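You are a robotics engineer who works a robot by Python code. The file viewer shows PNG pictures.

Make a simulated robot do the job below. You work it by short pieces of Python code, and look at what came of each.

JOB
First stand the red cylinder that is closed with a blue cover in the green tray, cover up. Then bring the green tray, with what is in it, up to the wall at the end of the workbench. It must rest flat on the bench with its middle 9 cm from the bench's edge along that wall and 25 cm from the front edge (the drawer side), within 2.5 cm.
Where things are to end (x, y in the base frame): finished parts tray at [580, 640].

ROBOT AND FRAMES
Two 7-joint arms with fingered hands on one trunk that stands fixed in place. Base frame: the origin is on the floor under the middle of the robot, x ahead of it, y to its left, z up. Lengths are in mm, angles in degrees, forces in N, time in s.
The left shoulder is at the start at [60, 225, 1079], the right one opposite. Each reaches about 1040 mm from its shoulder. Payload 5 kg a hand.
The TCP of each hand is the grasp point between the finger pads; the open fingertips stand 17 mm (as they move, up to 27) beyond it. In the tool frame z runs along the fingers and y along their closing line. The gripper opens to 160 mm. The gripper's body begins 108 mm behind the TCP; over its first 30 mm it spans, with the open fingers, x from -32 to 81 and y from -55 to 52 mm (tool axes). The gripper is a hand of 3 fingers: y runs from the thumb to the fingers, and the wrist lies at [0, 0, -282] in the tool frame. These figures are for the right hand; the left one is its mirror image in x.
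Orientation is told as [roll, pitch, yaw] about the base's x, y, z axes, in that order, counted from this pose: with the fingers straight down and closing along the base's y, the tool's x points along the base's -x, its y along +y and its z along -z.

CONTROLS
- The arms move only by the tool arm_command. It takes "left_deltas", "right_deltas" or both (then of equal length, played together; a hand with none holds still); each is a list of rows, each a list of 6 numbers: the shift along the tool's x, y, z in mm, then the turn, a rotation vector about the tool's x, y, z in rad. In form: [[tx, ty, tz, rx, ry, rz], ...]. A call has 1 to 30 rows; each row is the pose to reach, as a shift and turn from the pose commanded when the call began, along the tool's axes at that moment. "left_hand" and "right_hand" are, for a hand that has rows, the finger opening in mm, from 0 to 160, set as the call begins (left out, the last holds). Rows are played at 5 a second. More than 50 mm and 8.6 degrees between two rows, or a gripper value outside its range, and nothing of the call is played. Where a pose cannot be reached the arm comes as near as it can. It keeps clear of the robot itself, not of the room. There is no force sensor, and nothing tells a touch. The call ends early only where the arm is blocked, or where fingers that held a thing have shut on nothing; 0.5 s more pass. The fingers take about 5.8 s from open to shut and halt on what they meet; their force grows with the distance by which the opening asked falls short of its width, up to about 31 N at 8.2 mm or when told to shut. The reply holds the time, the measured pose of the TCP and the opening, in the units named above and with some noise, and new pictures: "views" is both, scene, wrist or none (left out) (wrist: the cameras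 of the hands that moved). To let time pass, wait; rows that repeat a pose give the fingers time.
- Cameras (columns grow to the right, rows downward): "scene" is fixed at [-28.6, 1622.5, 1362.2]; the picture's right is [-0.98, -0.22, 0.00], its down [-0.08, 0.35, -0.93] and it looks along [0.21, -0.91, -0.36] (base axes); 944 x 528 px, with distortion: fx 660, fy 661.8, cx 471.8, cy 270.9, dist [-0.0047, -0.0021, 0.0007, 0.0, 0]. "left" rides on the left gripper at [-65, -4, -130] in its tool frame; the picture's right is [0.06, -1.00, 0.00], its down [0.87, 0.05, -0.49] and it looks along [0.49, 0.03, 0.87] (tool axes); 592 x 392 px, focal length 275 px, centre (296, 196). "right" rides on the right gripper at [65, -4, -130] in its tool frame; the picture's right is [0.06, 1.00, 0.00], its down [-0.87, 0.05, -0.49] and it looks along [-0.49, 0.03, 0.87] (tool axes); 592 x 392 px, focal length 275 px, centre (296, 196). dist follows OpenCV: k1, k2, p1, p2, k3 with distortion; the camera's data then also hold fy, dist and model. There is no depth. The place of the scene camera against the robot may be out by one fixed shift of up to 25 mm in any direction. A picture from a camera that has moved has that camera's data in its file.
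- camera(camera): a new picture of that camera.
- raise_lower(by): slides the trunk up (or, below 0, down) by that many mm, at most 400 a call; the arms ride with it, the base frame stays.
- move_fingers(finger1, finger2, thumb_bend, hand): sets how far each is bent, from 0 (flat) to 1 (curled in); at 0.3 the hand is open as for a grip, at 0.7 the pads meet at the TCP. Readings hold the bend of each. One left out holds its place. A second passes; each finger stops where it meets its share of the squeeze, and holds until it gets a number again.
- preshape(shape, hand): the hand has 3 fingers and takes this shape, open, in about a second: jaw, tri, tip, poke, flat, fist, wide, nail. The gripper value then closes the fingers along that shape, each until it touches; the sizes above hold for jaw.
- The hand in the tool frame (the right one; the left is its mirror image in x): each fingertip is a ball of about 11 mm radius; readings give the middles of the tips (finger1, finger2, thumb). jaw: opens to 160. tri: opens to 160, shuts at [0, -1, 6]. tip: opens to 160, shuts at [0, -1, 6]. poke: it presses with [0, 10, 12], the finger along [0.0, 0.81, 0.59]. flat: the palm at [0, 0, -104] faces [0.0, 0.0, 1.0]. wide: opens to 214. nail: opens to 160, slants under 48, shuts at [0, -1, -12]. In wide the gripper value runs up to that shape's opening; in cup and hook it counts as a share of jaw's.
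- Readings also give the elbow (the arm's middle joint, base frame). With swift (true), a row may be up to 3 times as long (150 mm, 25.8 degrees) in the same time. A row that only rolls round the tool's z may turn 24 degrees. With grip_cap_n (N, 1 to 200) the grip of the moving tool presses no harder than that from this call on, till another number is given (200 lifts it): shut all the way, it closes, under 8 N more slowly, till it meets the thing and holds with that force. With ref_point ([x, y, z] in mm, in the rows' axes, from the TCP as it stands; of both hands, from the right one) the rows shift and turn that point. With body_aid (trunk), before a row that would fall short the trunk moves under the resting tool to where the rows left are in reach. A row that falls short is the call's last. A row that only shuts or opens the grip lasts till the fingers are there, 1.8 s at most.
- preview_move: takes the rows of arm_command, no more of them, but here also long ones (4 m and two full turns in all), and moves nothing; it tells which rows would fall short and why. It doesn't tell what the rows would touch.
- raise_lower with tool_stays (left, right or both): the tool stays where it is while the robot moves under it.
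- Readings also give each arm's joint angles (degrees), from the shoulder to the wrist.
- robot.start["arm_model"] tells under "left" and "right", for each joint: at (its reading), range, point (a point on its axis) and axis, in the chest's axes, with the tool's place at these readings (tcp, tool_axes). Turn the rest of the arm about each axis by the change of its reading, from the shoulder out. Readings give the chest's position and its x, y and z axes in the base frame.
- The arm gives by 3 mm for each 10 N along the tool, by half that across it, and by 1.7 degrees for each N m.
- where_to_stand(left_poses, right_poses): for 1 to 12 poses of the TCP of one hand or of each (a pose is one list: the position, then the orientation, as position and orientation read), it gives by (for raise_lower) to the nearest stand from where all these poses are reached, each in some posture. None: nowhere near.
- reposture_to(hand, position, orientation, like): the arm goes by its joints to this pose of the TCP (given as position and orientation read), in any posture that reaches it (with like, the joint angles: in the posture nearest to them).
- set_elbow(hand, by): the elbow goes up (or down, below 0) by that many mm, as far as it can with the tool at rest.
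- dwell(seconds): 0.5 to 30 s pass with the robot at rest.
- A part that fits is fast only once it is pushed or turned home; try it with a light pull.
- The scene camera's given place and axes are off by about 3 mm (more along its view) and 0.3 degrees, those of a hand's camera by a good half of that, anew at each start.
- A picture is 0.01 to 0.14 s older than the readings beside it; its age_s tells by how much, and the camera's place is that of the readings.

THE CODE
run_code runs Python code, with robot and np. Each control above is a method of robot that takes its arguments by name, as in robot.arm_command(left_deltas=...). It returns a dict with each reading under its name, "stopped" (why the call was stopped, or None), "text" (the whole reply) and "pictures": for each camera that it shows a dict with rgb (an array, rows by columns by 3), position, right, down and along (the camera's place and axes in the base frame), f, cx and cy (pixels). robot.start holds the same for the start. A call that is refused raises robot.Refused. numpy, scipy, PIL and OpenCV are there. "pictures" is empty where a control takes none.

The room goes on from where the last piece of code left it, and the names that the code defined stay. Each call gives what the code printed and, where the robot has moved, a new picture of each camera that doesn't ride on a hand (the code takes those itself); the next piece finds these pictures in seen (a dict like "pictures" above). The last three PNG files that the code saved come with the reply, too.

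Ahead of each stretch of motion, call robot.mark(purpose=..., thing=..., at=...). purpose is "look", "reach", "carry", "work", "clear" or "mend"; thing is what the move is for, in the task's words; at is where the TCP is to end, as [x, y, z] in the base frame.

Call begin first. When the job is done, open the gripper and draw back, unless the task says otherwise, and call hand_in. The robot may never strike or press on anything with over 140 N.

Request:
begin()

```text
The code runs in /workdir/runs/start0.
time_s: 0.0
left_position: [461.6, 486.3, 1149.0]
left_orientation: [0.1, 0.1, -0.1]
left_grip_width: 159.8
left_shape: jaw
left_bend: [0.3, 0.3, 0.3]
left_fingertips: [[-14.9, 90.6, 5.8], [14.5, 90.7, 6.2], [-0.2, -92.0, 4.7]]
left_joint angles: [16.0, 3.8, -1.3, 88.8, -49.1, 98.0, 44.7]
left_elbow: [121.7, 378.6, 1443.9]
right_position: [527.0, 70.3, 1056.3]
right_orientation: [0.0, 0.1, 0.0]
right_grip_width: 160.0
right_shape: jaw
right_bend: [0.3, 0.3, 0.3]
right_fingertips: [[15.1, 89.8, 7.1], [-14.7, 90.0, 6.9], [0.1, -92.4, 4.4]]
right_joint angles: [-40.6, 37.2, -3.8, 84.9, -38.6, 84.2, -70.8]
right_elbow: [269.3, -159.7, 1417.3]
trunk travel left (down, up): [-467.0, 123.0]
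chest position: [-1.0, 1.1, 1077.7]
chest axes: [[1.0, 0.0, -0.0001], [0.0, 1.0, -0.0001], [0.0001, 0.0001, 1.0]]
at 0 s; pictures: scene
```

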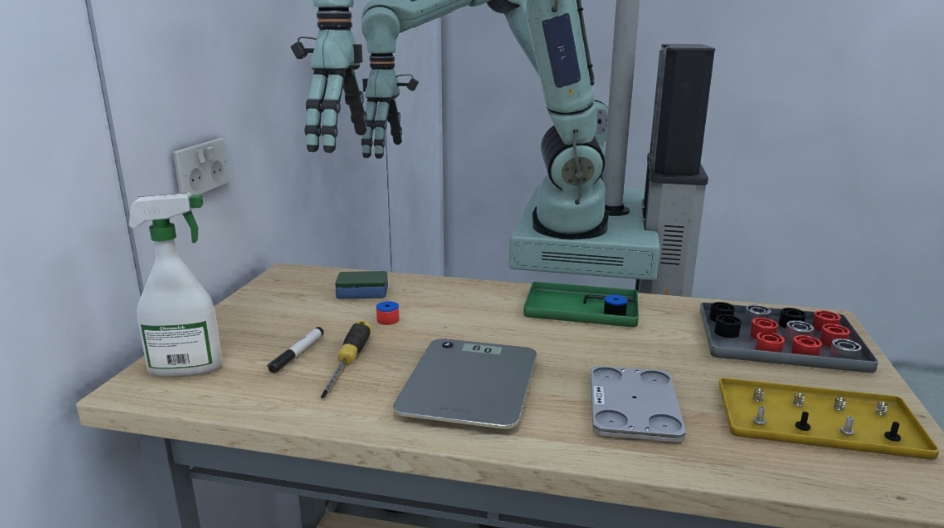

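```python
from PIL import Image
import cv2, json
print({k:(v if k not in('pictures',) else list(v)) for k,v in robot.start.items()})
P={}
for c in ['scene','left','right']:
    r=robot.camera(camera=c)
    p=r['pictures'][c]; P[c]=p
    print(c,{k:v for k,v in p.items() if k!='rgb'})
    Image.fromarray(p['rgb']).resize((p['rgb'].shape[1]*2,p['rgb'].shape[0]*2),Image.LANCZOS).save(c+'.png')
```

```text
{'stopped': None, 'text': 'time_s: 0.0\nleft_position: [461.6, 486.3, 1149.0]\nleft_orientation: [0.1, 0.1, -0.1]\nleft_grip_width: 159.8\nleft_shape: jaw\nleft_bend: [0.3, 0.3, 0.3]\nleft_fingertips: [[-14.9, 90.6, 5.8], [14.5, 90.7, 6.2], [-0.2, -92.0, 4.7]]\nleft_joint angles: [16.0, 3.8, -1.3, 88.8, -49.1, 98.0, 44.7]\nleft_elbow: [121.7, 378.6, 1443.9]\nright_position: [527.0, 70.3, 1056.3]\nright_orientation: [0.0, 0.1, 0.0]\nright_grip_width: 160.0\nright_shape: jaw\nright_bend: [0.3, 0.3, 0.3]\nright_fingertips: [[15.1, 89.8, 7.1], [-14.7, 90.0, 6.9], [0.1, -92.4, 4.4]]\nright_joint angles: [-40.6, 37.2, -3.8, 84.9, -38.6, 84.2, -70.8]\nright_elbow: [269.3, -159.7, 1417.3]\ntrunk travel left (down, up): [-467.0, 123.0]\nchest position: [-1.0, 1.1, 1077.7]\nchest axes: [[1.0, 0.0, -0.0001], [0.0, 1.0, -0.0001], [0.0001, 0.0001, 1.0]]', 'time_s': 0.0, 'left_position': [461.6, 486.3, 1149.0], 'left_orientation': [0.1, 0.1, -0.1], 'left_grip_width': 159.8, 'left_shape': 'jaw', 'left_bend': [0.3, 0.3, 0.3], 'left_fingertips': [[-14.9, 90.6, 5.8], [14.5, 90.7, 6.2], [-0.2, -92.0, 4.7]], 'left_joint angles': [16.0, 3.8, -1.3, 88.8, -49.1, 98.0, 44.7], 'left_elbow': [121.7, 378.6, 1443.9], 'right_position': [527.0, 70.3, 1056.3], 'right_orientation': [0.0, 0.1, 0.0], 'right_grip_width': 160.0, 'right_shape': 'jaw', 'right_bend': [0.3, 0.3, 0.3], 'right_fingertips': [[15.1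, 89.8, 7.1], [-14.7, 90.0, 6.9], [0.1, -92.4, 4.4]], 'right_joint angles': [-40.6, 37.2, -3.8, 84.9, -38.6, 84.2, -70.8], 'right_elbow': [269.3, -159.7, 1417.3], 'trunk travel left (down, up)': [-467.0, 123.0], 'chest position': [-1.0, 1.1, 1077.7], 'chest axes': [[1.0, 0.0, -0.0001], [0.0, 1.0, -0.0001], [0.0001, 0.0001, 1.0]], 'pictures': ['scene', 'right', 'left'], 'arm_model': {'left': {'at': [16.02, 3.84, -1.3, 88.85, -49.14, 97.98, 44.66], 'range': [[-129.0, 129.0], [-84.0, 118.0], [-147.0, 147.0], [2.0, 147.0], [-164.0, 164.0], [-164.0, 164.0], [-172.0, 172.0]], 'point': [[59.9, 166.1, -160.3], [59.9, 224.7, 0.1], [67.7, 268.0, 112.3], [122.8, 379.0, 367.6], [232.4, 422.5, 387.5], [461.6, 485.8, 352.4], [461.6, 485.8, 282.4]], 'axis': [[-0.0001, 0.3428, 0.9394], [-0.276, 0.9029, -0.3295], [-0.0644, -0.3594, -0.931], [-0.2976, 0.8974, -0.3258], [-0.9536, -0.2633, 0.146], [-0.616, 0.6086, 0.5002], [0.0, 0.0, 1.0]], 'slides': [False, False, False, False, False, False, False], 'tcp': [461.6, 485.8, 70.7], 'tool_axes': [[-1.0, 0.0, 0.0], [0.0, 1.0, 0.0], [0.0, 0.0, -1.0]]}, 'right': {'at': [-40.58, 37.15, -3.83, 84.92, -38.62, 84.16, -70.78], 'range': [[-129.0, 129.0], [-84.0, 118.0], [-147.0, 147.0], [2.0, 147.0], [-164.0, 164.0], [-164.0, 164.0], [-172.0, 172.0]], 'point': [[59.9, -166.4, -160.4], [59.9, -225.0, 0.1], [115.2, -213.4, 106.5], [269.3, -161.5, 339.1], [362.4, -86.4, 337.9], [527.1, 70.0, 259.5], [527.1, 70.0, 189.5]], 'axis': [[0.0001, 0.343, -0.9393], [-0.6505, 0.7134, 0.2605], [0.4586, 0.0956, 0.8835], [-0.6086, 0.7582, 0.2339], [0.6855, 0.6509, -0.3262], [-0.2848, 0.8179, -0.5], [0.0002, 0.0003, -1.0]], 'slides': [False, False, False, False, False, False, False], 'tcp': [527.2, 70.1, -22.2], 'tool_axes': [[-1.0, 0.0002, -0.0002], [0.0002, 1.0, 0.0003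], [0.0002, 0.0003, -1.0]]}}}
scene {'position': array([ -28.6, 1622.5, 1362.2]), 'right': array([-0.9752, -0.2213,  0.    ]), 'down': array([-0.0797,  0.351 , -0.933 ]), 'along': array([ 0.2065, -0.9098, -0.36  ]), 'f': 660.0, 'cx': 471.8, 'cy': 270.9, 'fy': 661.8, 'dist': array([-0.0047, -0.0021,  0.0007,  0.    ,  0.    ]), 'model': 'radial', 'age_s': 0.056}
left {'position': array([ 526.6,  483.3, 1278.7]), 'right': array([-6.130e-02, -9.982e-01, -3.000e-04]), 'down': array([-0.8696,  0.0532,  0.491 ]), 'along': array([-0.49  ,  0.0303, -0.8712]), 'f': 274.7, 'cx': 296.0, 'cy': 196.0, 'age_s': 0.037}
right {'position': array([ 460.8,   65.3, 1188.5]), 'right': array([-6.250e-02,  9.981e-01, -9.000e-04]), 'down': array([0.8691, 0.055 , 0.4916]), 'along': array([ 0.4907,  0.03  , -0.8708]), 'f': 274.7, 'cx': 296.0, 'cy': 196.0, 'age_s': 0.041}
at 0 s; pictures: scene.png, left.png, right.png
```

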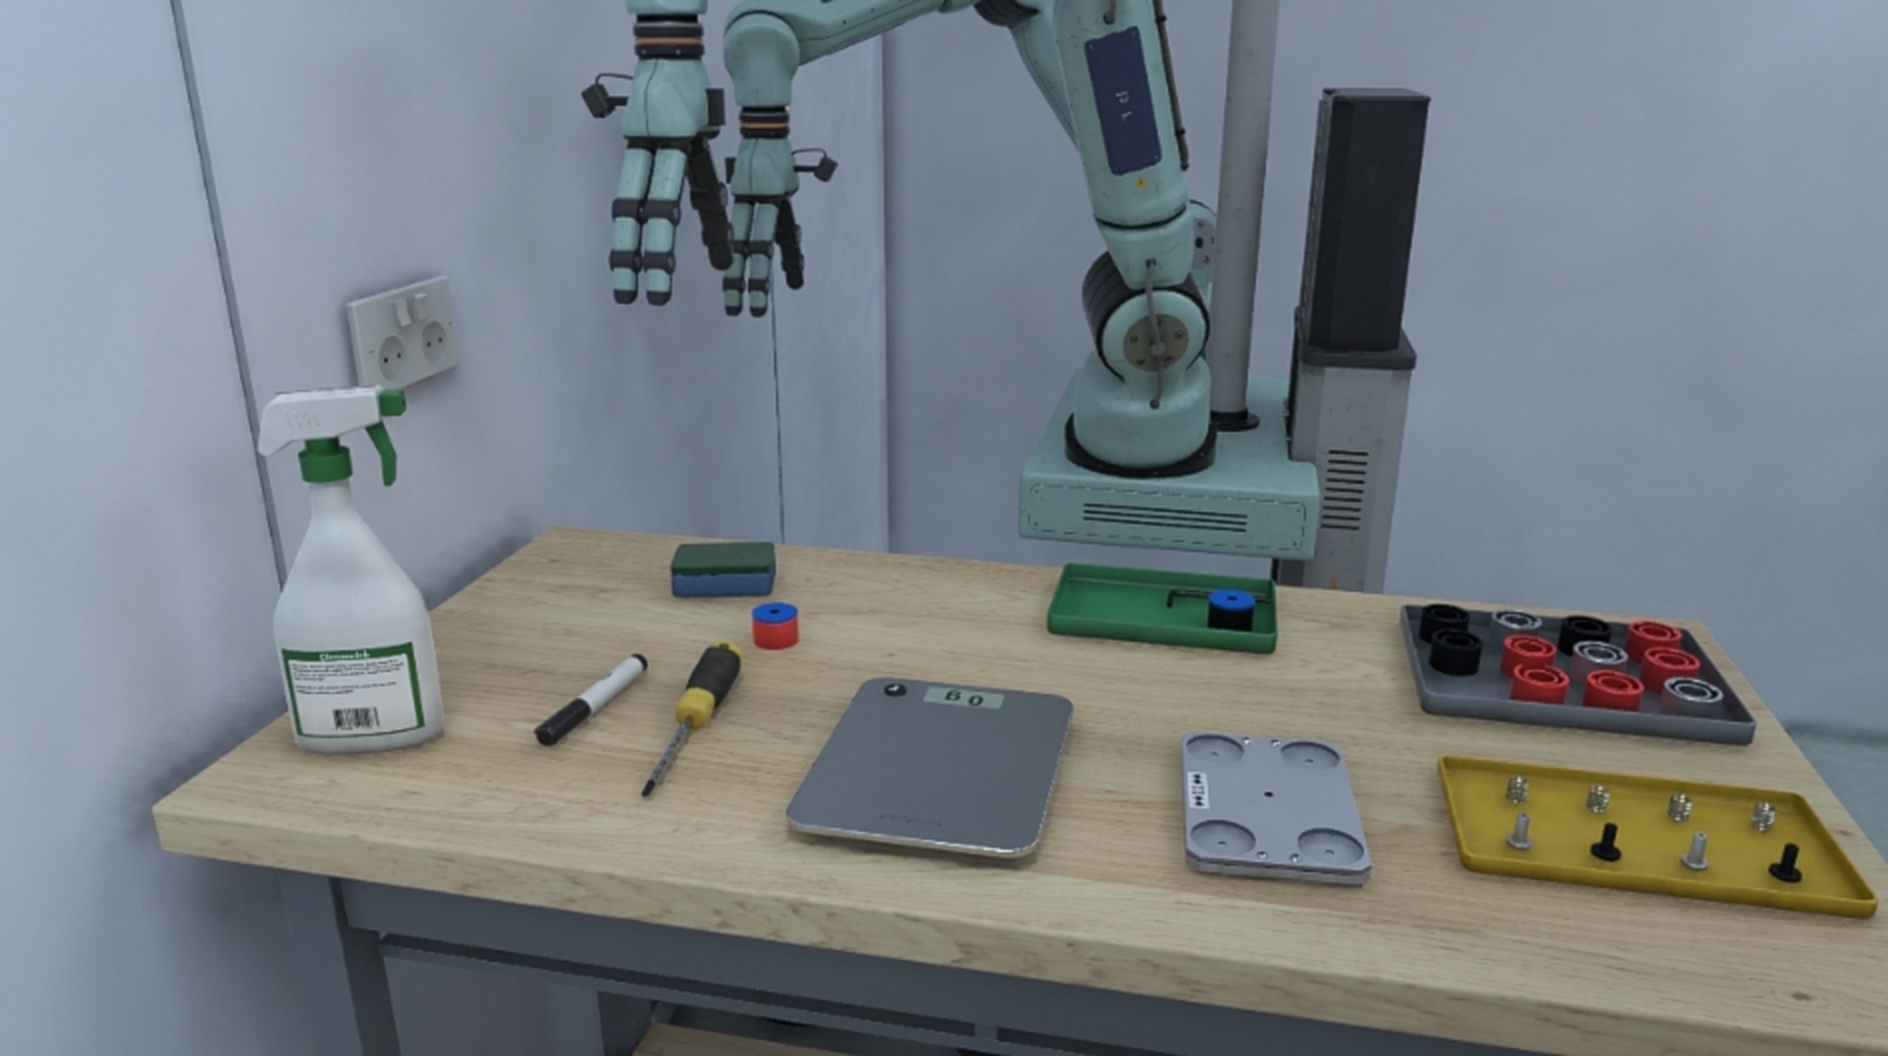

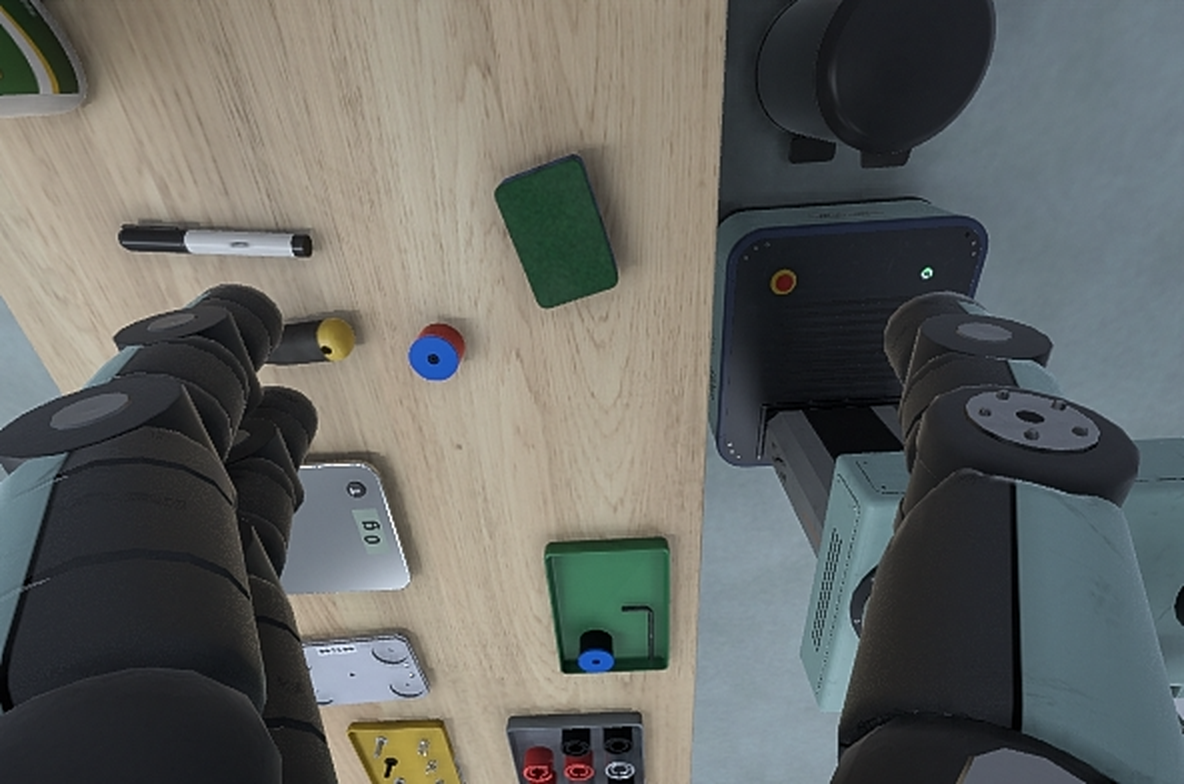

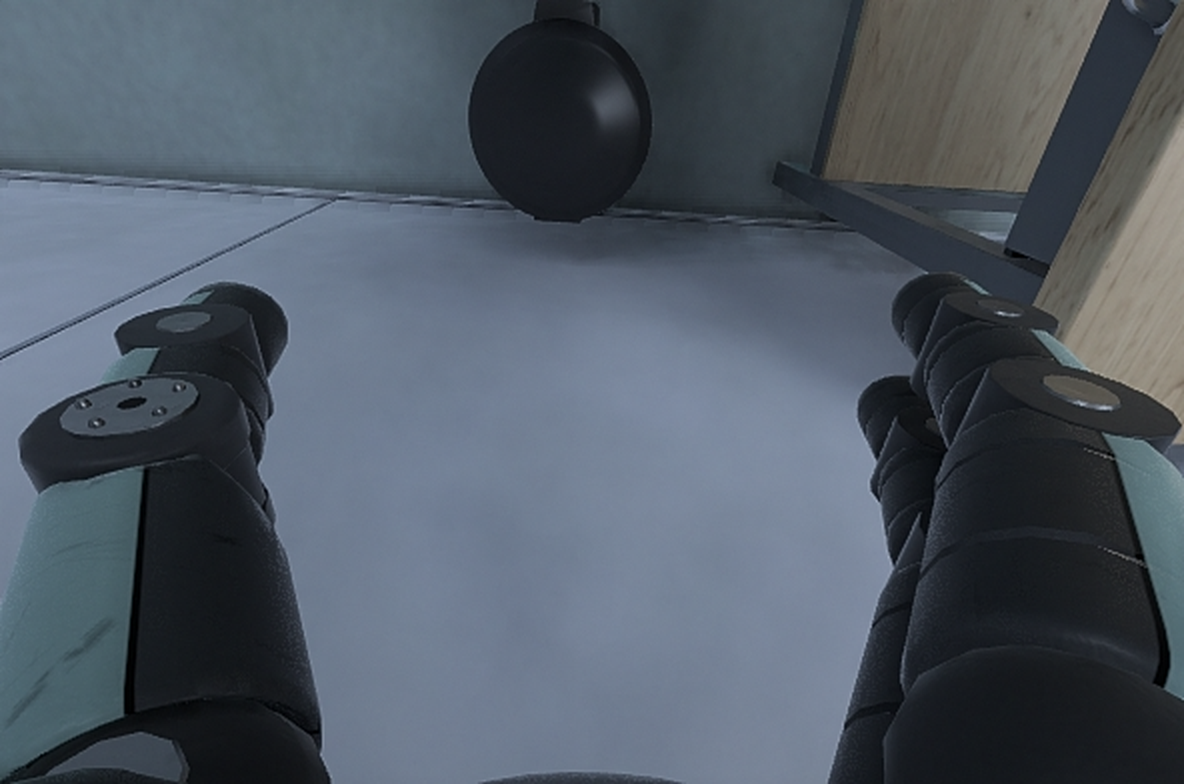

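```python
def ray(p,u,v):
    fy=p.get('fy',p['f'])
    if 'dist' in p:
        K=np.array([[p['f'],0,p['cx']],[0,fy,p['cy']],[0,0,1]])
        x,y=cv2.undistortPoints(np.array([[[u,v]]],float),K,np.array(p['dist'],float)).ravel()
    else:
        x,y=(u-p['cx'])/p['f'],(v-p['cy'])/fy
    d=np.array(p['along'])+x*np.array(p['right'])+y*np.array(p['down'])
    return np.array(p['position'],float),d/np.linalg.norm(d)
def onz(p,u,v,z):
    o,d=ray(p,u,v); return o+d*(z-o[2])/d[2]
def tri(*obs):
    A=np.zeros((3,3));b=np.zeros(3);R=[]
    for p,u,v in obs:
        o,d=ray(p,u,v);M=np.eye(3)-np.outer(d,d);A+=M;b+=M@o;R.append((o,M))
    X=np.linalg.solve(A,b)
    return X.round(1),[round(float(np.linalg.norm(M@(X-o))),1) for o,M in R]
def proj(p,X):
    X=np.array(X,float)-p['position']
    z=X@p['along'];return np.stack([p['cx']+p['f']*(X@p['right'])/z,p['cy']+p.get('fy',p['f'])*(X@p['down'])/z],-1)
def crop(p,u0,v0,u1,v1,s,name,grid=10):
    im=Image.fromarray(p['rgb'][v0:v1,u0:u1]).resize(((u1-u0)*s,(v1-v0)*s),Image.BICUBIC)
    a=np.array(im)
    if grid:
        for u in range((u0//grid+1)*grid,u1,grid):
            x=int((u-u0+.5)*s); cv2.line(a,(x,0),(x,8),(255,255,0),1); cv2.putText(a,str(u),(x-12,20),0,0.35,(255,255,0),1)
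        for v in range((v0//grid+1)*grid,v1,grid):
            y=int((v-v0+.5)*s); cv2.line(a,(0,y),(8,y),(255,255,0),1); cv2.putText(a,str(v),(10,y+4),0,0.35,(255,255,0),1)
    Image.fromarray(a).save(name)
S,L=P['scene'],P['left']
print('red top',tri((S,387.3,305.3),(L,216.2,179.2)))
print('black top',tri((S,615.7,299.5),(L,297.5,330.3)))
print('tray c',tri((S,531.5,282.5),(L,334,269)),tri((S,524.5,307),(L,272.5,271.5)),tri((S,638,316),(L,280.5,336.5)),tri((S,638,290),(L,334,334.5)))
print('jig centre',tri((S,634,396.5),(L,176,337)))
crop(S,500,260,660,340,8,'a.png')
crop(L,255,255,365,350,10,'b.png')
crop(S,320,255,420,335,10,'c.png')
```

```text
red top (array([348.2, 621.1, 889.6]), [2.6, 2.6])
black top (array([-39.1, 514.2, 890.4]), [1.5, 1.5])
tray c (array([124.3, 430.8, 874.2]), [3.0, 3.0]) (array([121.8, 553.4, 874.3]), [5.5, 5.5]) (array([-77.5, 556. , 879.8]), [2.9, 2.9]) (array([-79.3, 430.4, 877.6]), [2.0, 2.0])
jig centre (array([-71.6, 807. , 873.1]), [1.4, 1.4])
at 0 s; pictures: a.png, b.png, c.png
```

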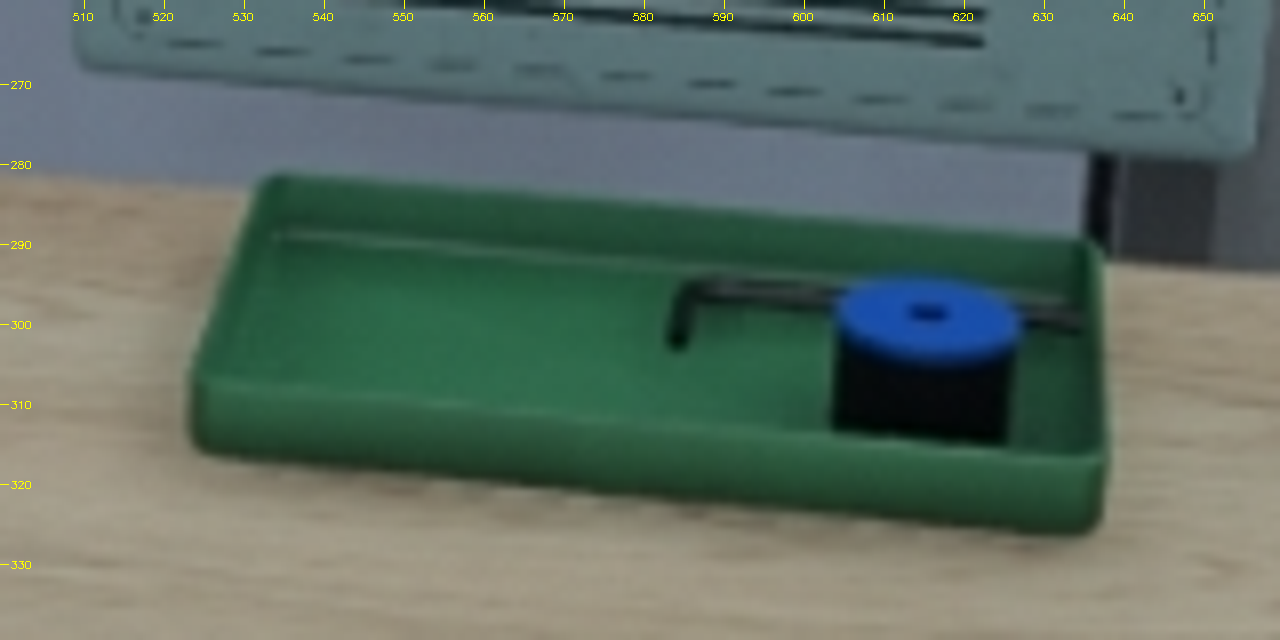

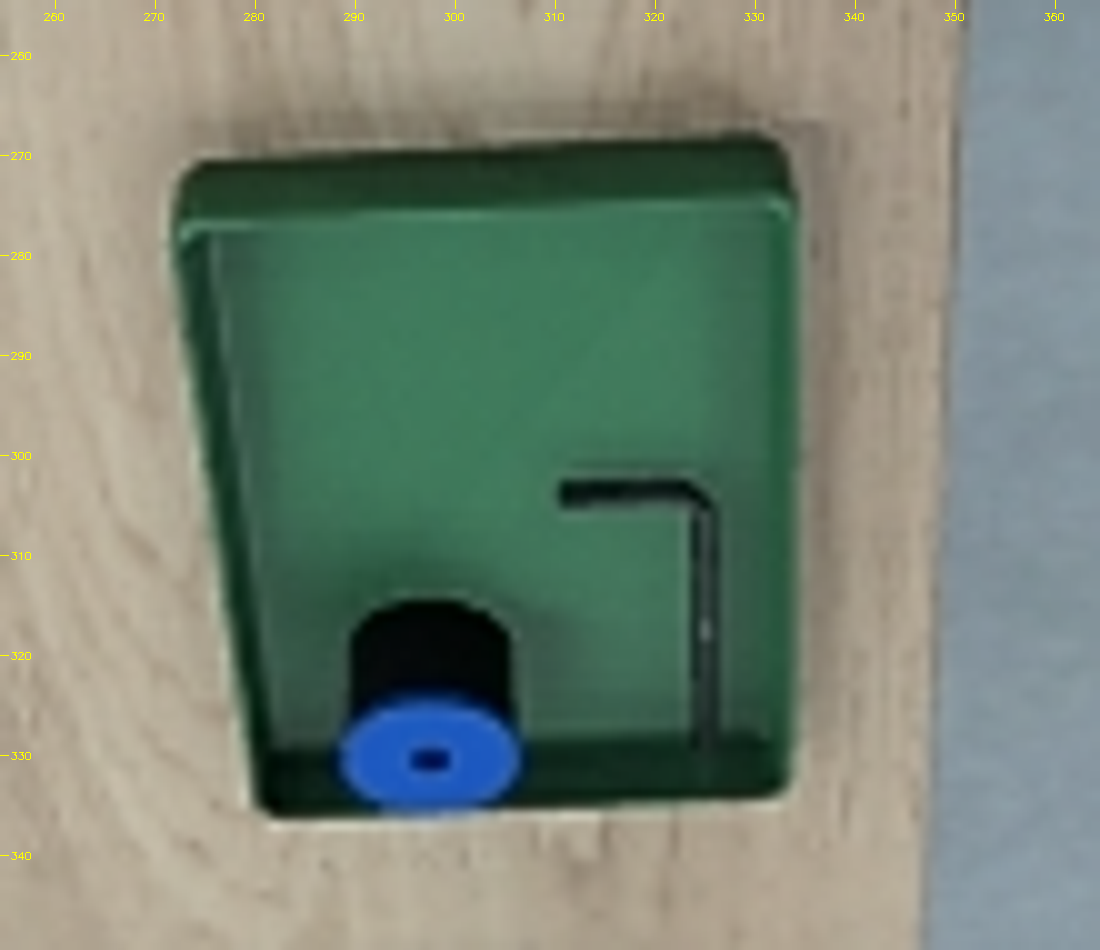

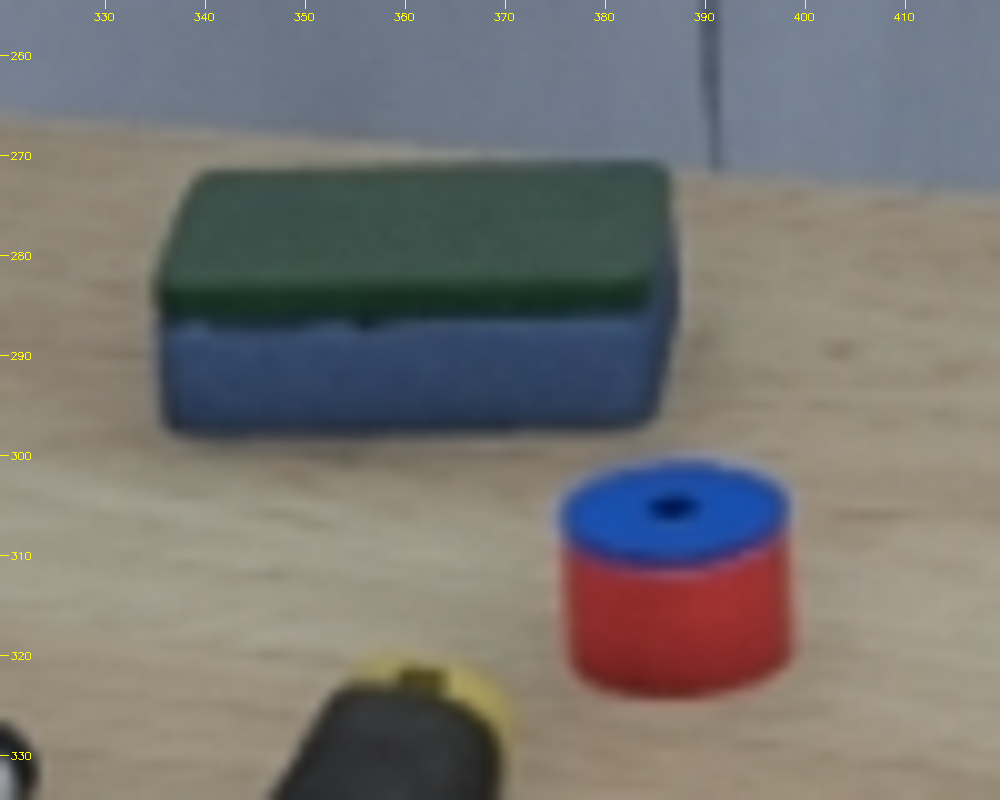

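```python
from scipy.spatial.transform import Rotation as Rot
R0=np.diag([-1.,1,-1])
def Rof(o): return Rot.from_euler('xyz',o,degrees=True).as_matrix()@R0
def Oof(R): return Rot.from_matrix(R@R0.T).as_euler('xyz',degrees=True)
st=robot.start
for h in ['left','right']:
    for t in st[h+'_fingertips']:
        X=np.array(st[h+'_position'])+Rof(st[h+'_orientation'])@t
        print(h,X.round(1),proj(S,X).round(1), proj(P[h],X).round(1))
crop(S,285,90,425,175,9,'a.png')
for z in [850,855,860,865]:
    print(z,'front edge L',onz(L,363.3,0,z).round(1),onz(L,351.5,255,z).round(1),onz(L,346.5,349,z).round(1))
    print('  S',onz(S,276,263.5,z).round(1),onz(S,500,281.5,z).round(1),onz(S,77,404,z).round(1),onz(S,850,311,z).round(1))
crop(L,190,60,330,200,7,'b.png')
crop(S,60,180,330,440,4,'c.png',20)
```

```text
left [ 476.6  576.9 1143.3] [319.8 152.4] [125.2 161.9]
left [ 447.2  577.  1143. ] [335.7 153.4] [143.7 208.6]
left [ 461.6  394.3 1144.1] [366.8 134.8] [470.3 169.1]
right [ 511.9  160.1 1049.2] [385.4 158.4] [464.6 161.3]
right [ 541.7  160.3 1049.4] [373.5 157.8] [446.8 208. ]
right [ 526.9  -22.1 1051.9] [403.7 143.3] [127.5 169.2]
850 front edge L [567.1 394.8 850. ] [140.8 393.8 850. ] [-180.2  394.7  850. ]
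  S [699.5 379.7 850. ] [194.8 374.4 850. ] [696.1 961.8 850. ] [-469.1  373.3  850. ]
855 front edge L [566.6 395.8 855. ] [145.3 394.8 855. ] [-172.   395.7  855. ]
  S [692.4 391.8 855. ] [192.6 386.6 855. ] [689.  968.3 855. ] [-464.8  385.5  855. ]
860 front edge L [566.2 396.9 860. ] [149.8 395.8 860. ] [-163.7  396.7  860. ]
  S [685.3 403.9 860. ] [190.5 398.8 860. ] [681.9 974.7 860. ] [-460.5  397.7  860. ]
865 front edge L [565.7 397.9 865. ] [154.3 396.9 865. ] [-155.5  397.8  865. ]
  S [678.2 416.1 865. ] [188.3 411.  865. ] [674.8 981.2 865. ] [-456.2  409.9  865. ]
at 0 s; pictures: a.png, b.png, c.png
```

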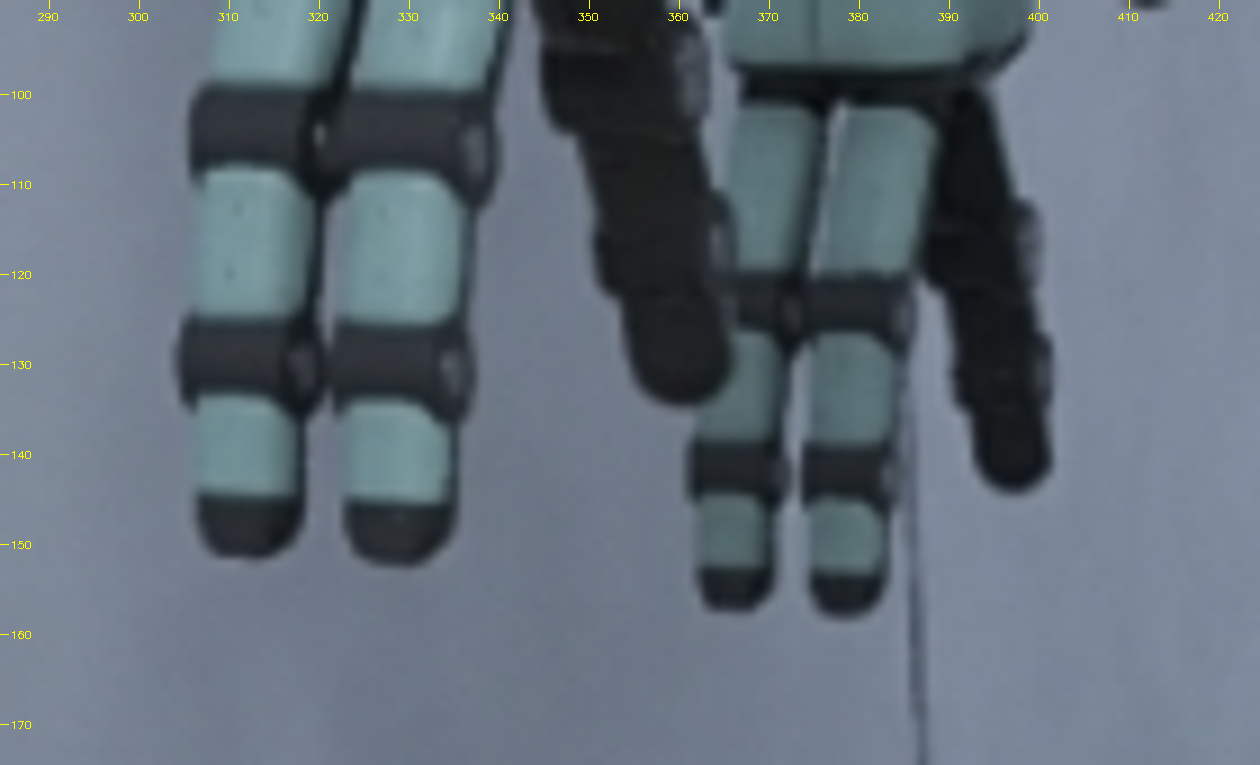

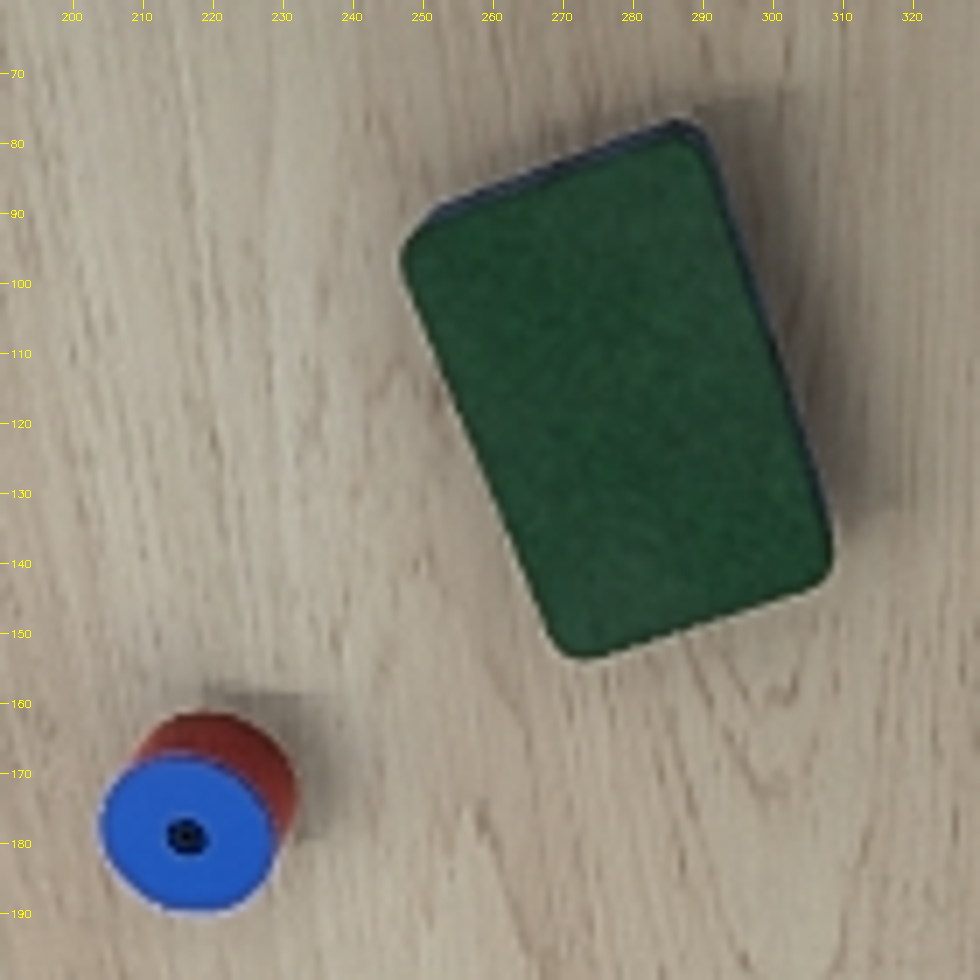

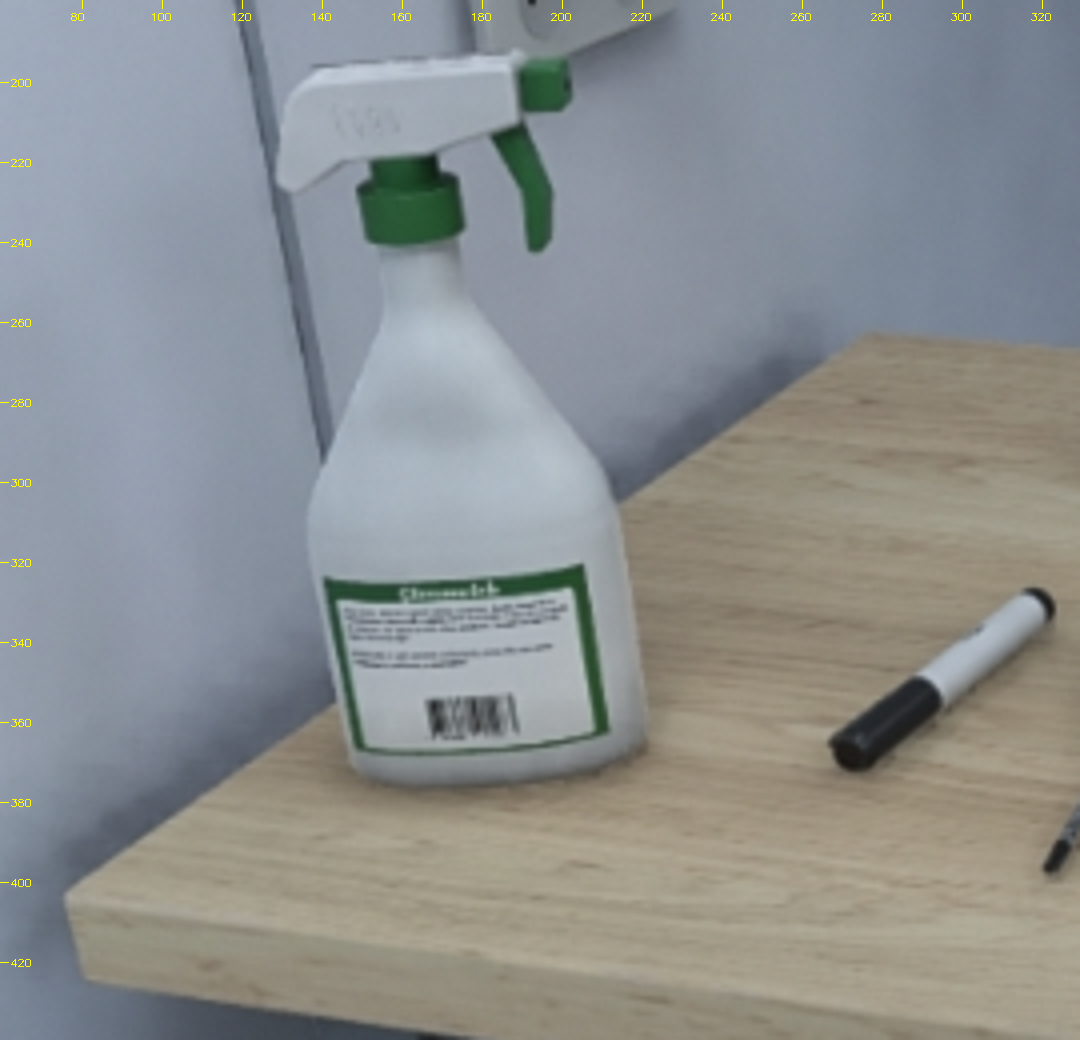

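```python
from scipy.optimize import least_squares
def adj(p,x):
    q=dict(p);R=Rot.from_rotvec(np.radians(x[3:6])).as_matrix()
    q['position']=np.array(p['position'])+x[:3]
    for k in('right','down','along'): q[k]=R@p[k]
    return q
def projd(p,X):
    X=np.array(X,float)-p['position'];z=X@p['along'];x=(X@p['right'])/z;y=(X@p['down'])/z
    if 'dist' in p:
        k1,k2,p1,p2,k3=p['dist'];r=x*x+y*y;g=1+k1*r+k2*r*r
        x,y=x*g+2*p1*x*y+p2*(r+2*x*x),y*g+p1*(r+2*y*y)+2*p2*x*y
    return np.stack([p['cx']+p['f']*x,p['cy']+p.get('fy',p['f'])*y],-1)
tips=[([476.6,576.9,1143.3],(312.3,145.7)),([446.6,577,1143.],(329,146.4)),([461.6,394.3,1144.1],(360.3,129.2)),([511.9,160.1,1049.2],(378.6,153.8)),([541.7,160.3,1049.4],(366.1,153.3)),([526.9,-22.1,1051.9],(397.2,140.3))]
com=[((386.9,305.2),(216.1,179.0)),((615.5,298.6),(297.5,330.4)),((634,396.5),(176,337)),((447.3,344.3),(178,244.5)),((584.3,302),(310.7,303.8))]
X0=np.array([tri((S,*a),(L,*b))[0] for a,b in com])
def res(x):
    s=adj(S,x[:6]);l=adj(L,x[6:12]);r=[x[:3]/14,x[3:6]/0.25,x[6:9]/1.7,x[9:12]/0.17]
    for X,uv in tips:r.append((projd(s,X)-uv)/0.7)
    for X,(a,b) in zip(x[12:].reshape(-1,3),com):
        r+= [(projd(s,X)-a)/0.5,(projd(l,X)-b)/0.5]
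    return np.concatenate(r)
o=least_squares(res,np.r_[np.zeros(12),X0.ravel()]);print(o.x[:12].round(2),o.x[12:].reshape(-1,3).round(1),o.fun.round(1))
sx=o.x[:6];S2=adj(S,sx);L2=adj(L,o.x[6:12])
for z in [840,845,850,855,860]:
    print(z,'front edge L',onz(L2,363.3,0,z).round(1),onz(L2,351.5,255,z).round(1),onz(L2,346.5,349,z).round(1))
    print('  S',onz(S2,276,262.5,z).round(1),onz(S2,500,281.5,z).round(1),onz(S2,76,403,z).round(1),onz(S2,850,311,z).round(1))
print('tray rim',tri((S2,532.5,281),(L2,334.5,274)),tri((S2,523,307),(L2,272,277)),tri((S2,638.5,316.7),(L2,280.3,336.5)),tri((S2,637.5,289.5),(L2,333.7,334)))
print('sponge',tri((S2,338.5,271.5),(L2,289.5,77.5)),tri((S2,334.5,283),(L2,245.5,94.5)),tri((S2,384.5,282.3),(L2,269.5,155.5)),tri((S2,386.5,270.3),(L2,310,142)))
print('marker',tri((S2,272,367),(L2,60,119)),tri((S2,321,330.5),(L2,156,123)))
```

```text
[-7.540e+00  7.080e+00 -1.329e+01 -1.500e-01 -0.000e+00 -3.700e-01
 -9.800e-01 -5.000e-01  3.400e-01 -6.000e-02  8.000e-02  1.000e-02] [[338.3 623.7 877.4]
 [-54.2 514.5 880.7]
 [-85.3 813.8 863.8]
 [201.7 727.7 868.4]
 [  1.5 480.9 854.3]] [-0.5  0.5 -0.9 -0.6 -0.  -1.5 -0.6 -0.3  0.2 -0.3  0.4  0.1  0.3  0.1
 -0.4  0.3 -0.6  0.1  0.4  0.2  1.1  0.   0.1 -1.1 -0.4  0.1  0.2  0.3
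 -0.   0.   0.   0.1  0.1 -0.1 -0.1 -0.3  0.  -0.  -0.  -0.  -0.1  0.1
  0.1  0.2]
840 front edge L [566.5 391.7 840. ] [129.4 390.5 840. ] [-200.6  391.3  840. ]
  S [687.  374.9 840. ] [179.2 378.8 840. ] [685.4 963.  840. ] [-484.6  381.9  840. ]
845 front edge L [566.1 392.8 845. ] [133.9 391.5 845. ] [-192.3  392.3  845. ]
  S [679.9 387.2 845. ] [177.1 391.1 845. ] [678.3 969.5 845. ] [-480.2  394.2  845. ]
850 front edge L [565.6 393.8 850. ] [138.4 392.6 850. ] [-184.   393.4  850. ]
  S [672.8 399.6 850. ] [175.  403.3 850. ] [671.3 976.1 850. ] [-475.8  406.5  850. ]
855 front edge L [565.1 394.8 855. ] [142.9 393.6 855. ] [-175.8  394.4  855. ]
  S [665.7 411.9 855. ] [172.9 415.6 855. ] [664.2 982.6 855. ] [-471.4  418.7  855. ]
860 front edge L [564.7 395.9 860. ] [147.4 394.7 860. ] [-167.5  395.4  860. ]
  S [658.6 424.2 860. ] [170.8 427.9 860. ] [657.1 989.2 860. ] [-467.  431.  860.]
tray rim (array([105.7, 429.3, 867.5]), [0.3, 0.3]) (array([105.7, 557.9, 868. ]), [0.4, 0.4]) (array([-94.2, 558.2, 868.3]), [0.7, 0.7]) (array([-94.6, 429.2, 866.7]), [0.6, 0.6])
sponge (array([483.7, 494. , 880.1]), [0.4, 0.4]) (array([465.7, 555.8, 881.5]), [0.1, 0.1]) (array([374.8, 532.3, 881.5]), [0.3, 0.3]) (array([392.5, 469.6, 881. ]), [0.0, 0.0])
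marker (array([444.1, 843. , 861.5]), [0.9, 0.9]) (array([428.6, 703.5, 856.7]), [0.4, 0.4])
at 0 s; pictures: none, as the robot has not moved
```

```python
Rr=P['right']
crop(Rr,0,60,230,190,5,'a.png',20)
crop(Rr,370,0,592,240,5,'b.png',20)
ZB=847.5
print('floor/wall',[onz(Rr,u,v,0).round(0) for u,v in[(0,84),(165,95),(400,110)]])
print('bench corner',onz(S2,276,262.5,ZB).round(1),onz(S2,76,403,ZB).round(1))
def onx(p,u,v,x):
    o,d=ray(p,u,v); return o+d*(x-o[0])/d[0]
for x in(675,690): print('socket',[onx(S2,u,v,x).round(0) for u,v in[(176,151),(224,138),(229,182),(180,197)]])
print('bottle',onz(S2,148,370,ZB).round(0),onz(S2,221,366,ZB).round(0),onz(L2,43,45,ZB).round(0))
print('screwdriver end',onz(L2,177,169,ZB+14).round(0), onz(S2,362,324,ZB+20).round(0))
print('cyl dia',np.linalg.norm(onz(L2,203.6,178,877.4)-onz(L2,229,180,877.4)))
for pose in ([338,624,875,0,0,0],[338,624,875,0,0,30],[55,490,878,0,0,0],[6,494,868,0,0,0],[580,640,868,0,0,-90],[580,640,868,0,0,90]):
    print(pose,robot.where_to_stand(left_poses=[pose])['text'])
```

```text
floor/wall [array([  687., -1121.,     0.]), array([ 688., -462.,    0.]), array([687., 518.,   0.])]
bench corner [676.4 393.4 847.5] [674.8 972.8 847.5]
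socket [array([ 675.,  672., 1144.]), array([ 675.,  531., 1142.]), array([ 675.,  533., 1060.]), array([ 675.,  681., 1068.])]
socket [array([ 690.,  652., 1140.]), array([ 690.,  507., 1137.]), array([ 690.,  510., 1054.]), array([ 690.,  661., 1062.])]
bottle [638. 870. 848.] [535. 835. 848.] [542. 830. 848.]
screwdriver end [353. 690. 862.] [361. 686. 868.]
cyl dia 40.846802112874904
[338, 624, 875, 0, 0, 0] by: 0.0
[338, 624, 875, 0, 0, 30] by: 0.0
[55, 490, 878, 0, 0, 0] by: -100.0
[6, 494, 868, 0, 0, 0] by: -100.0
[580, 640, 868, 0, 0, -90] by: 0.0
[580, 640, 868, 0, 0, 90] by: 0.0
at 0 s; pictures: scene, a.png, b.png
```

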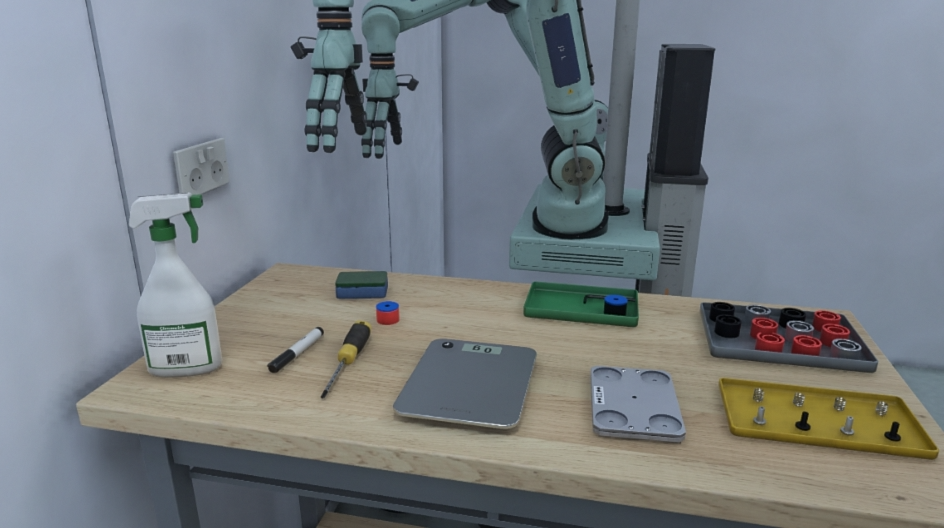

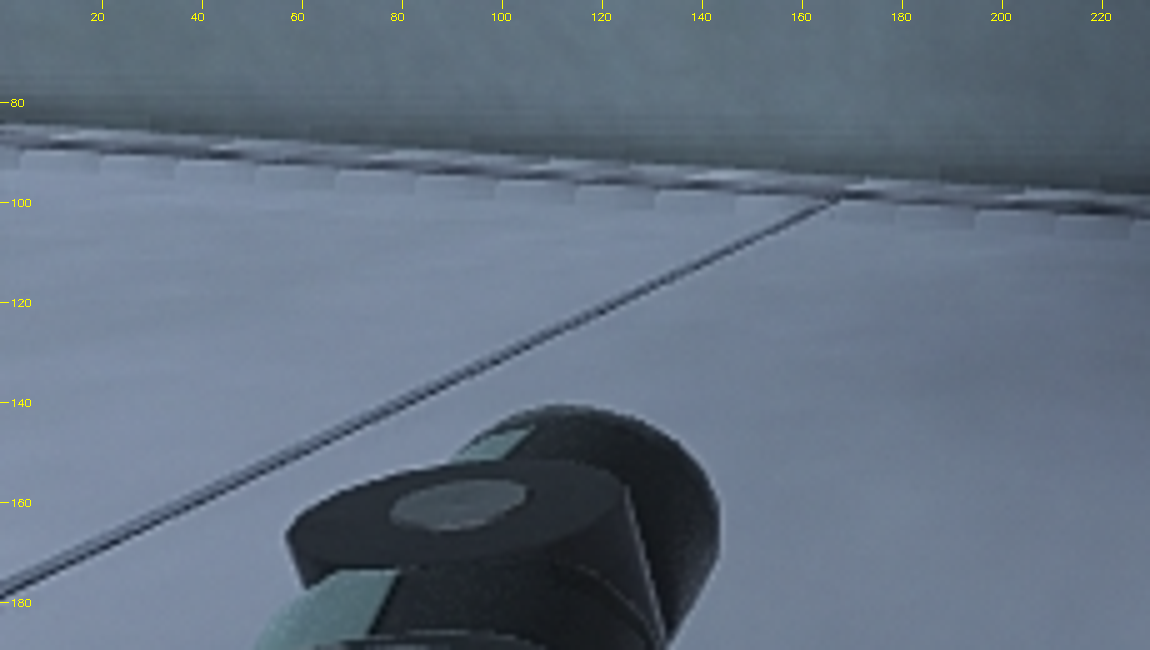

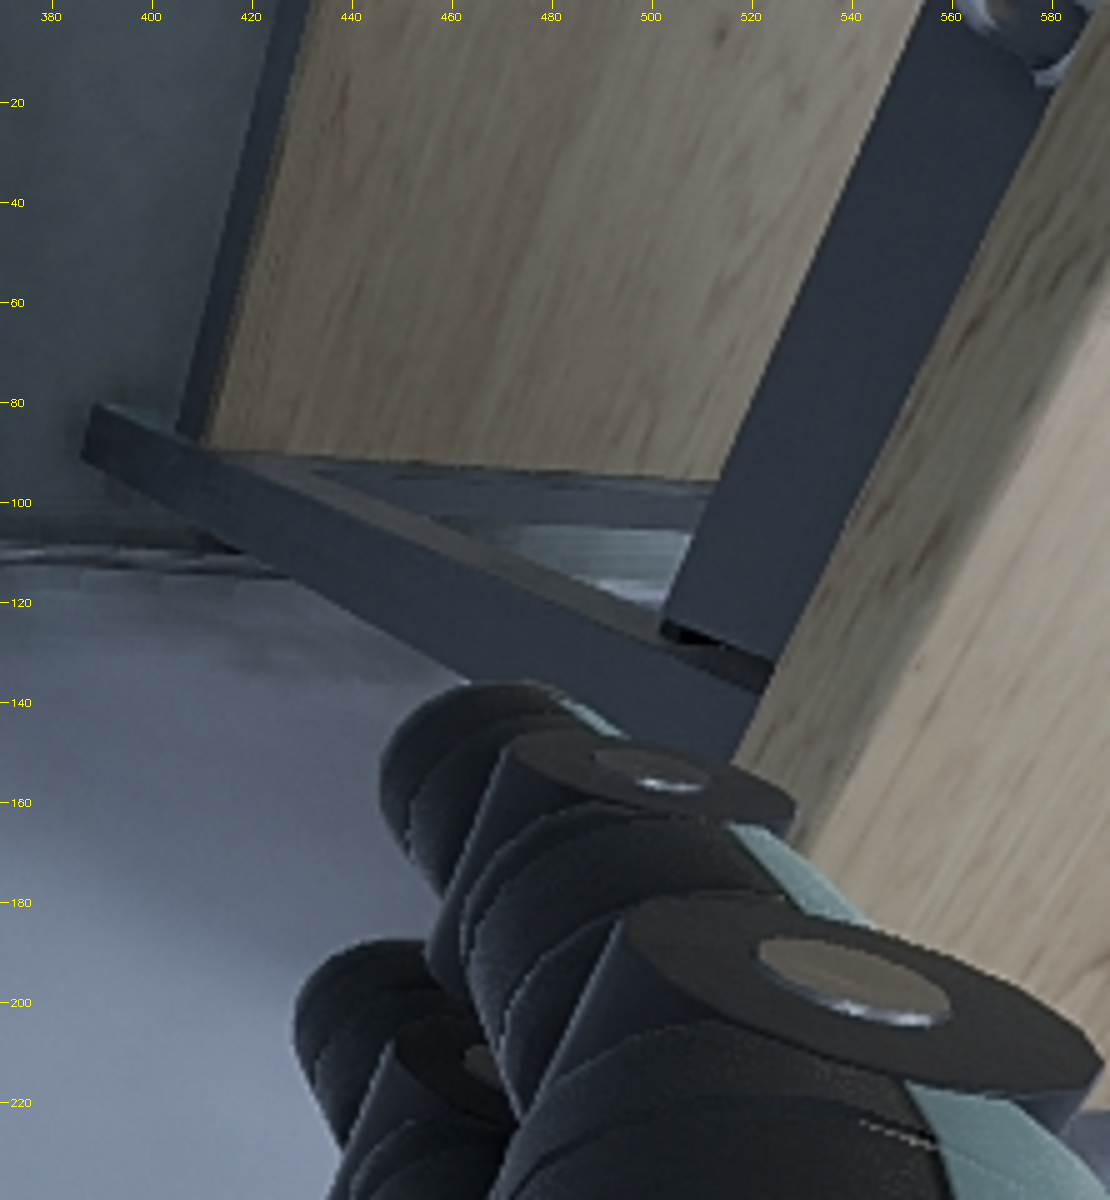

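```python
M=st['arm_model']['left']
def fk(q,chest=np.array([0,0,1078.5])):
    T=np.eye(4);pts=[]
    for i in range(7):
        a=np.array(M['axis'][i]);a/=np.linalg.norm(a);p=np.array(M['point'][i])
        pts.append(T[:3,:3]@p+T[:3,3]+chest)
        R=Rot.from_rotvec(a*np.radians(q[i]-M['at'][i])).as_matrix()
        A=np.eye(4);A[:3,:3]=R;A[:3,3]=p-R@p;T=T@A
    return T[:3,:3]@M['tcp']+T[:3,3]+chest,T[:3,:3]@np.array(M['tool_axes']).T,pts
lo,hi=np.array(M['range']).T
def ik(p,o,q0,dz=0):
    def f(q):
        x,R,_=fk(q,np.array([0,0,1078.5+dz]))
        return np.r_[x-p,300*Rot.from_matrix(R@Rof(o).T).as_rotvec(),0.02*(q-q0)]
    s=least_squares(f,np.clip(q0,lo+.1,hi-.1),bounds=(lo,hi));return s.x,np.linalg.norm(s.fun[:6])
for dz in(0,-100,-150,-200):
    q=np.array(M['at']);print(dz)
    for pose in ([338,624,875,0,0,25],[200,560,950,0,0,10],[60,490,878,0,0,0],[6,494,868,0,0,0],[300,580,950,0,0,-45],[580,640,868,0,0,-90]):
        q,e=ik(pose[:3],pose[3:],q,dz);print(pose,q.round(0),round(e,1),fk(q,np.array([0,0,1078.5+dz]))[2][3].round(0))
print('platform',tri((S2,511,240),(L2,419,229)),tri((S2,509.5,267),(L2,418,226)))
def rows_from(p0,Ra,poses):
    return [list(np.r_[Ra.T@(np.array(p)-p0),Rot.from_matrix(Ra.T@R).as_rotvec()]) for p,R in poses]
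print(robot.preview_move(left_deltas=rows_from(np.array(st['left_position']),Rof([0,0,0]),[([338,624,875],Rof([0,0,25])),([200,560,950],Rof([0,0,10])),([60,490,878],Rof([0,0,0])),([6,494,868],Rof([0,0,0])),([580,640,868],Rof([0,0,-90]))]))['text'])
```

```text
0
[338, 624, 875, 0, 0, 25] [ 40.  14. -13. 111. -26.  46.  60.] 0.0 [ 157.  443. 1404.]
[200, 560, 950, 0, 0, 10] [ 42. -10. -17. 130. -32.  51.  39.] 0.0 [  28.  350. 1461.]
[60, 490, 878, 0, 0, 0] [ 43. -15. -41. 147. -34.  33.  18.] 11.4 [ -13.  328. 1462.]
[6, 494, 868, 0, 0, 0] [ 40. -16. -55. 147. -34.  29.   8.] 6.7 [ -29.  328. 1458.]
[300, 580, 950, 0, 0, -45] [ 17.   0. -32. 118. -32.  55.  -9.] 0.0 [  88.  391. 1445.]
[580, 640, 868, 0, 0, -90] [ 28.  41. -13.  68. -28.  71. -53.] 0.0 [ 312.  455. 1293.]
-100
[338, 624, 875, 0, 0, 25] [ 34.   6. -15. 106. -31.  63.  55.] 0.0 [ 117.  409. 1333.]
[200, 560, 950, 0, 0, 10] [ 35. -19. -17. 121. -40.  74.  34.] 0.0 [ -23.  316. 1363.]
[60, 490, 878, 0, 0, 0] [ 39. -35. -30. 142. -48.  62.  21.] 0.0 [-110.  238. 1345.]
[6, 494, 868, 0, 0, 0] [ 41. -38. -39. 142. -51.  62.  13.] 0.0 [-123.  222. 1338.]
[300, 580, 950, 0, 0, -45] [ 20.  -7. -23. 110. -40.  75. -13.] 0.0 [  40.  371. 1354.]
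[580, 640, 868, 0, 0, -90] [ 28.  35.  -9.  62. -37.  85. -57.] 0.0 [ 289.  449. 1223.]
-150
[338, 624, 875, 0, 0, 25] [ 32.   2. -16. 102. -35.  73.  53.] 0.0 [ 100.  397. 1291.]
[200, 560, 950, 0, 0, 10] [ 33. -21. -16. 115. -44.  85.  31.] 0.0 [ -39.  309. 1311.]
[60, 490, 878, 0, 0, 0] [ 36. -40. -26. 137. -51.  76.  18.] 0.0 [-139.  221. 1280.]
[6, 494, 868, 0, 0, 0] [ 38. -44. -34. 137. -55.  77.  11.] 0.0 [-154.  200. 1270.]
[300, 580, 950, 0, 0, -45] [ 19. -10. -21. 105. -44.  86. -16.] 0.0 [  26.  365. 1305.]
[580, 640, 868, 0, 0, -90] [ 27.  34.  -8.  57. -41.  94. -60.] 0.0 [ 285.  445. 1181.]
-200
[338, 624, 875, 0, 0, 25] [ 30.   0. -15.  97. -38.  82.  50.] 0.0 [  87.  388. 1246.]
[200, 560, 950, 0, 0, 10] [ 31. -23. -14. 108. -49.  95.  28.] 0.0 [ -48.  306. 1259.]
[60, 490, 878, 0, 0, 0] [ 33. -44. -23. 131. -55.  89.  15.] 0.0 [-158.  215. 1218.]
[6, 494, 868, 0, 0, 0] [ 35. -47. -29. 131. -59.  90.   8.] 0.0 [-174.  192. 1206.]
[300, 580, 950, 0, 0, -45] [ 18. -11. -19.  98. -49.  96. -20.] 0.0 [  20.  362. 1256.]
[580, 640, 868, 0, 0, -90] [ 26.  33.  -8.  49. -45. 105. -66.] 0.0 [ 286.  441. 1134.]
platform (array([191.3, 264.5, 876.7]), [21.5, 21.5]) (array([181.3, 253.8, 824.2]), [2.3, 2.3])
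left hand would fall short: row 3, 4 (row 3: joint 4 at its end (1 is at the shoulder); short by 29.0 mm and 2.0 degrees; another posture of the arm reaches the last pose; with body_aid the robot looks for a place from which the rows are in reach)
left fingertips at the last pose, as now bent (base frame): [[671.0, 625.0, 862.0], [671.0, 655.0, 862.0], [488.0, 640.0, 863.0]]
at 0 s; pictures: scene
```

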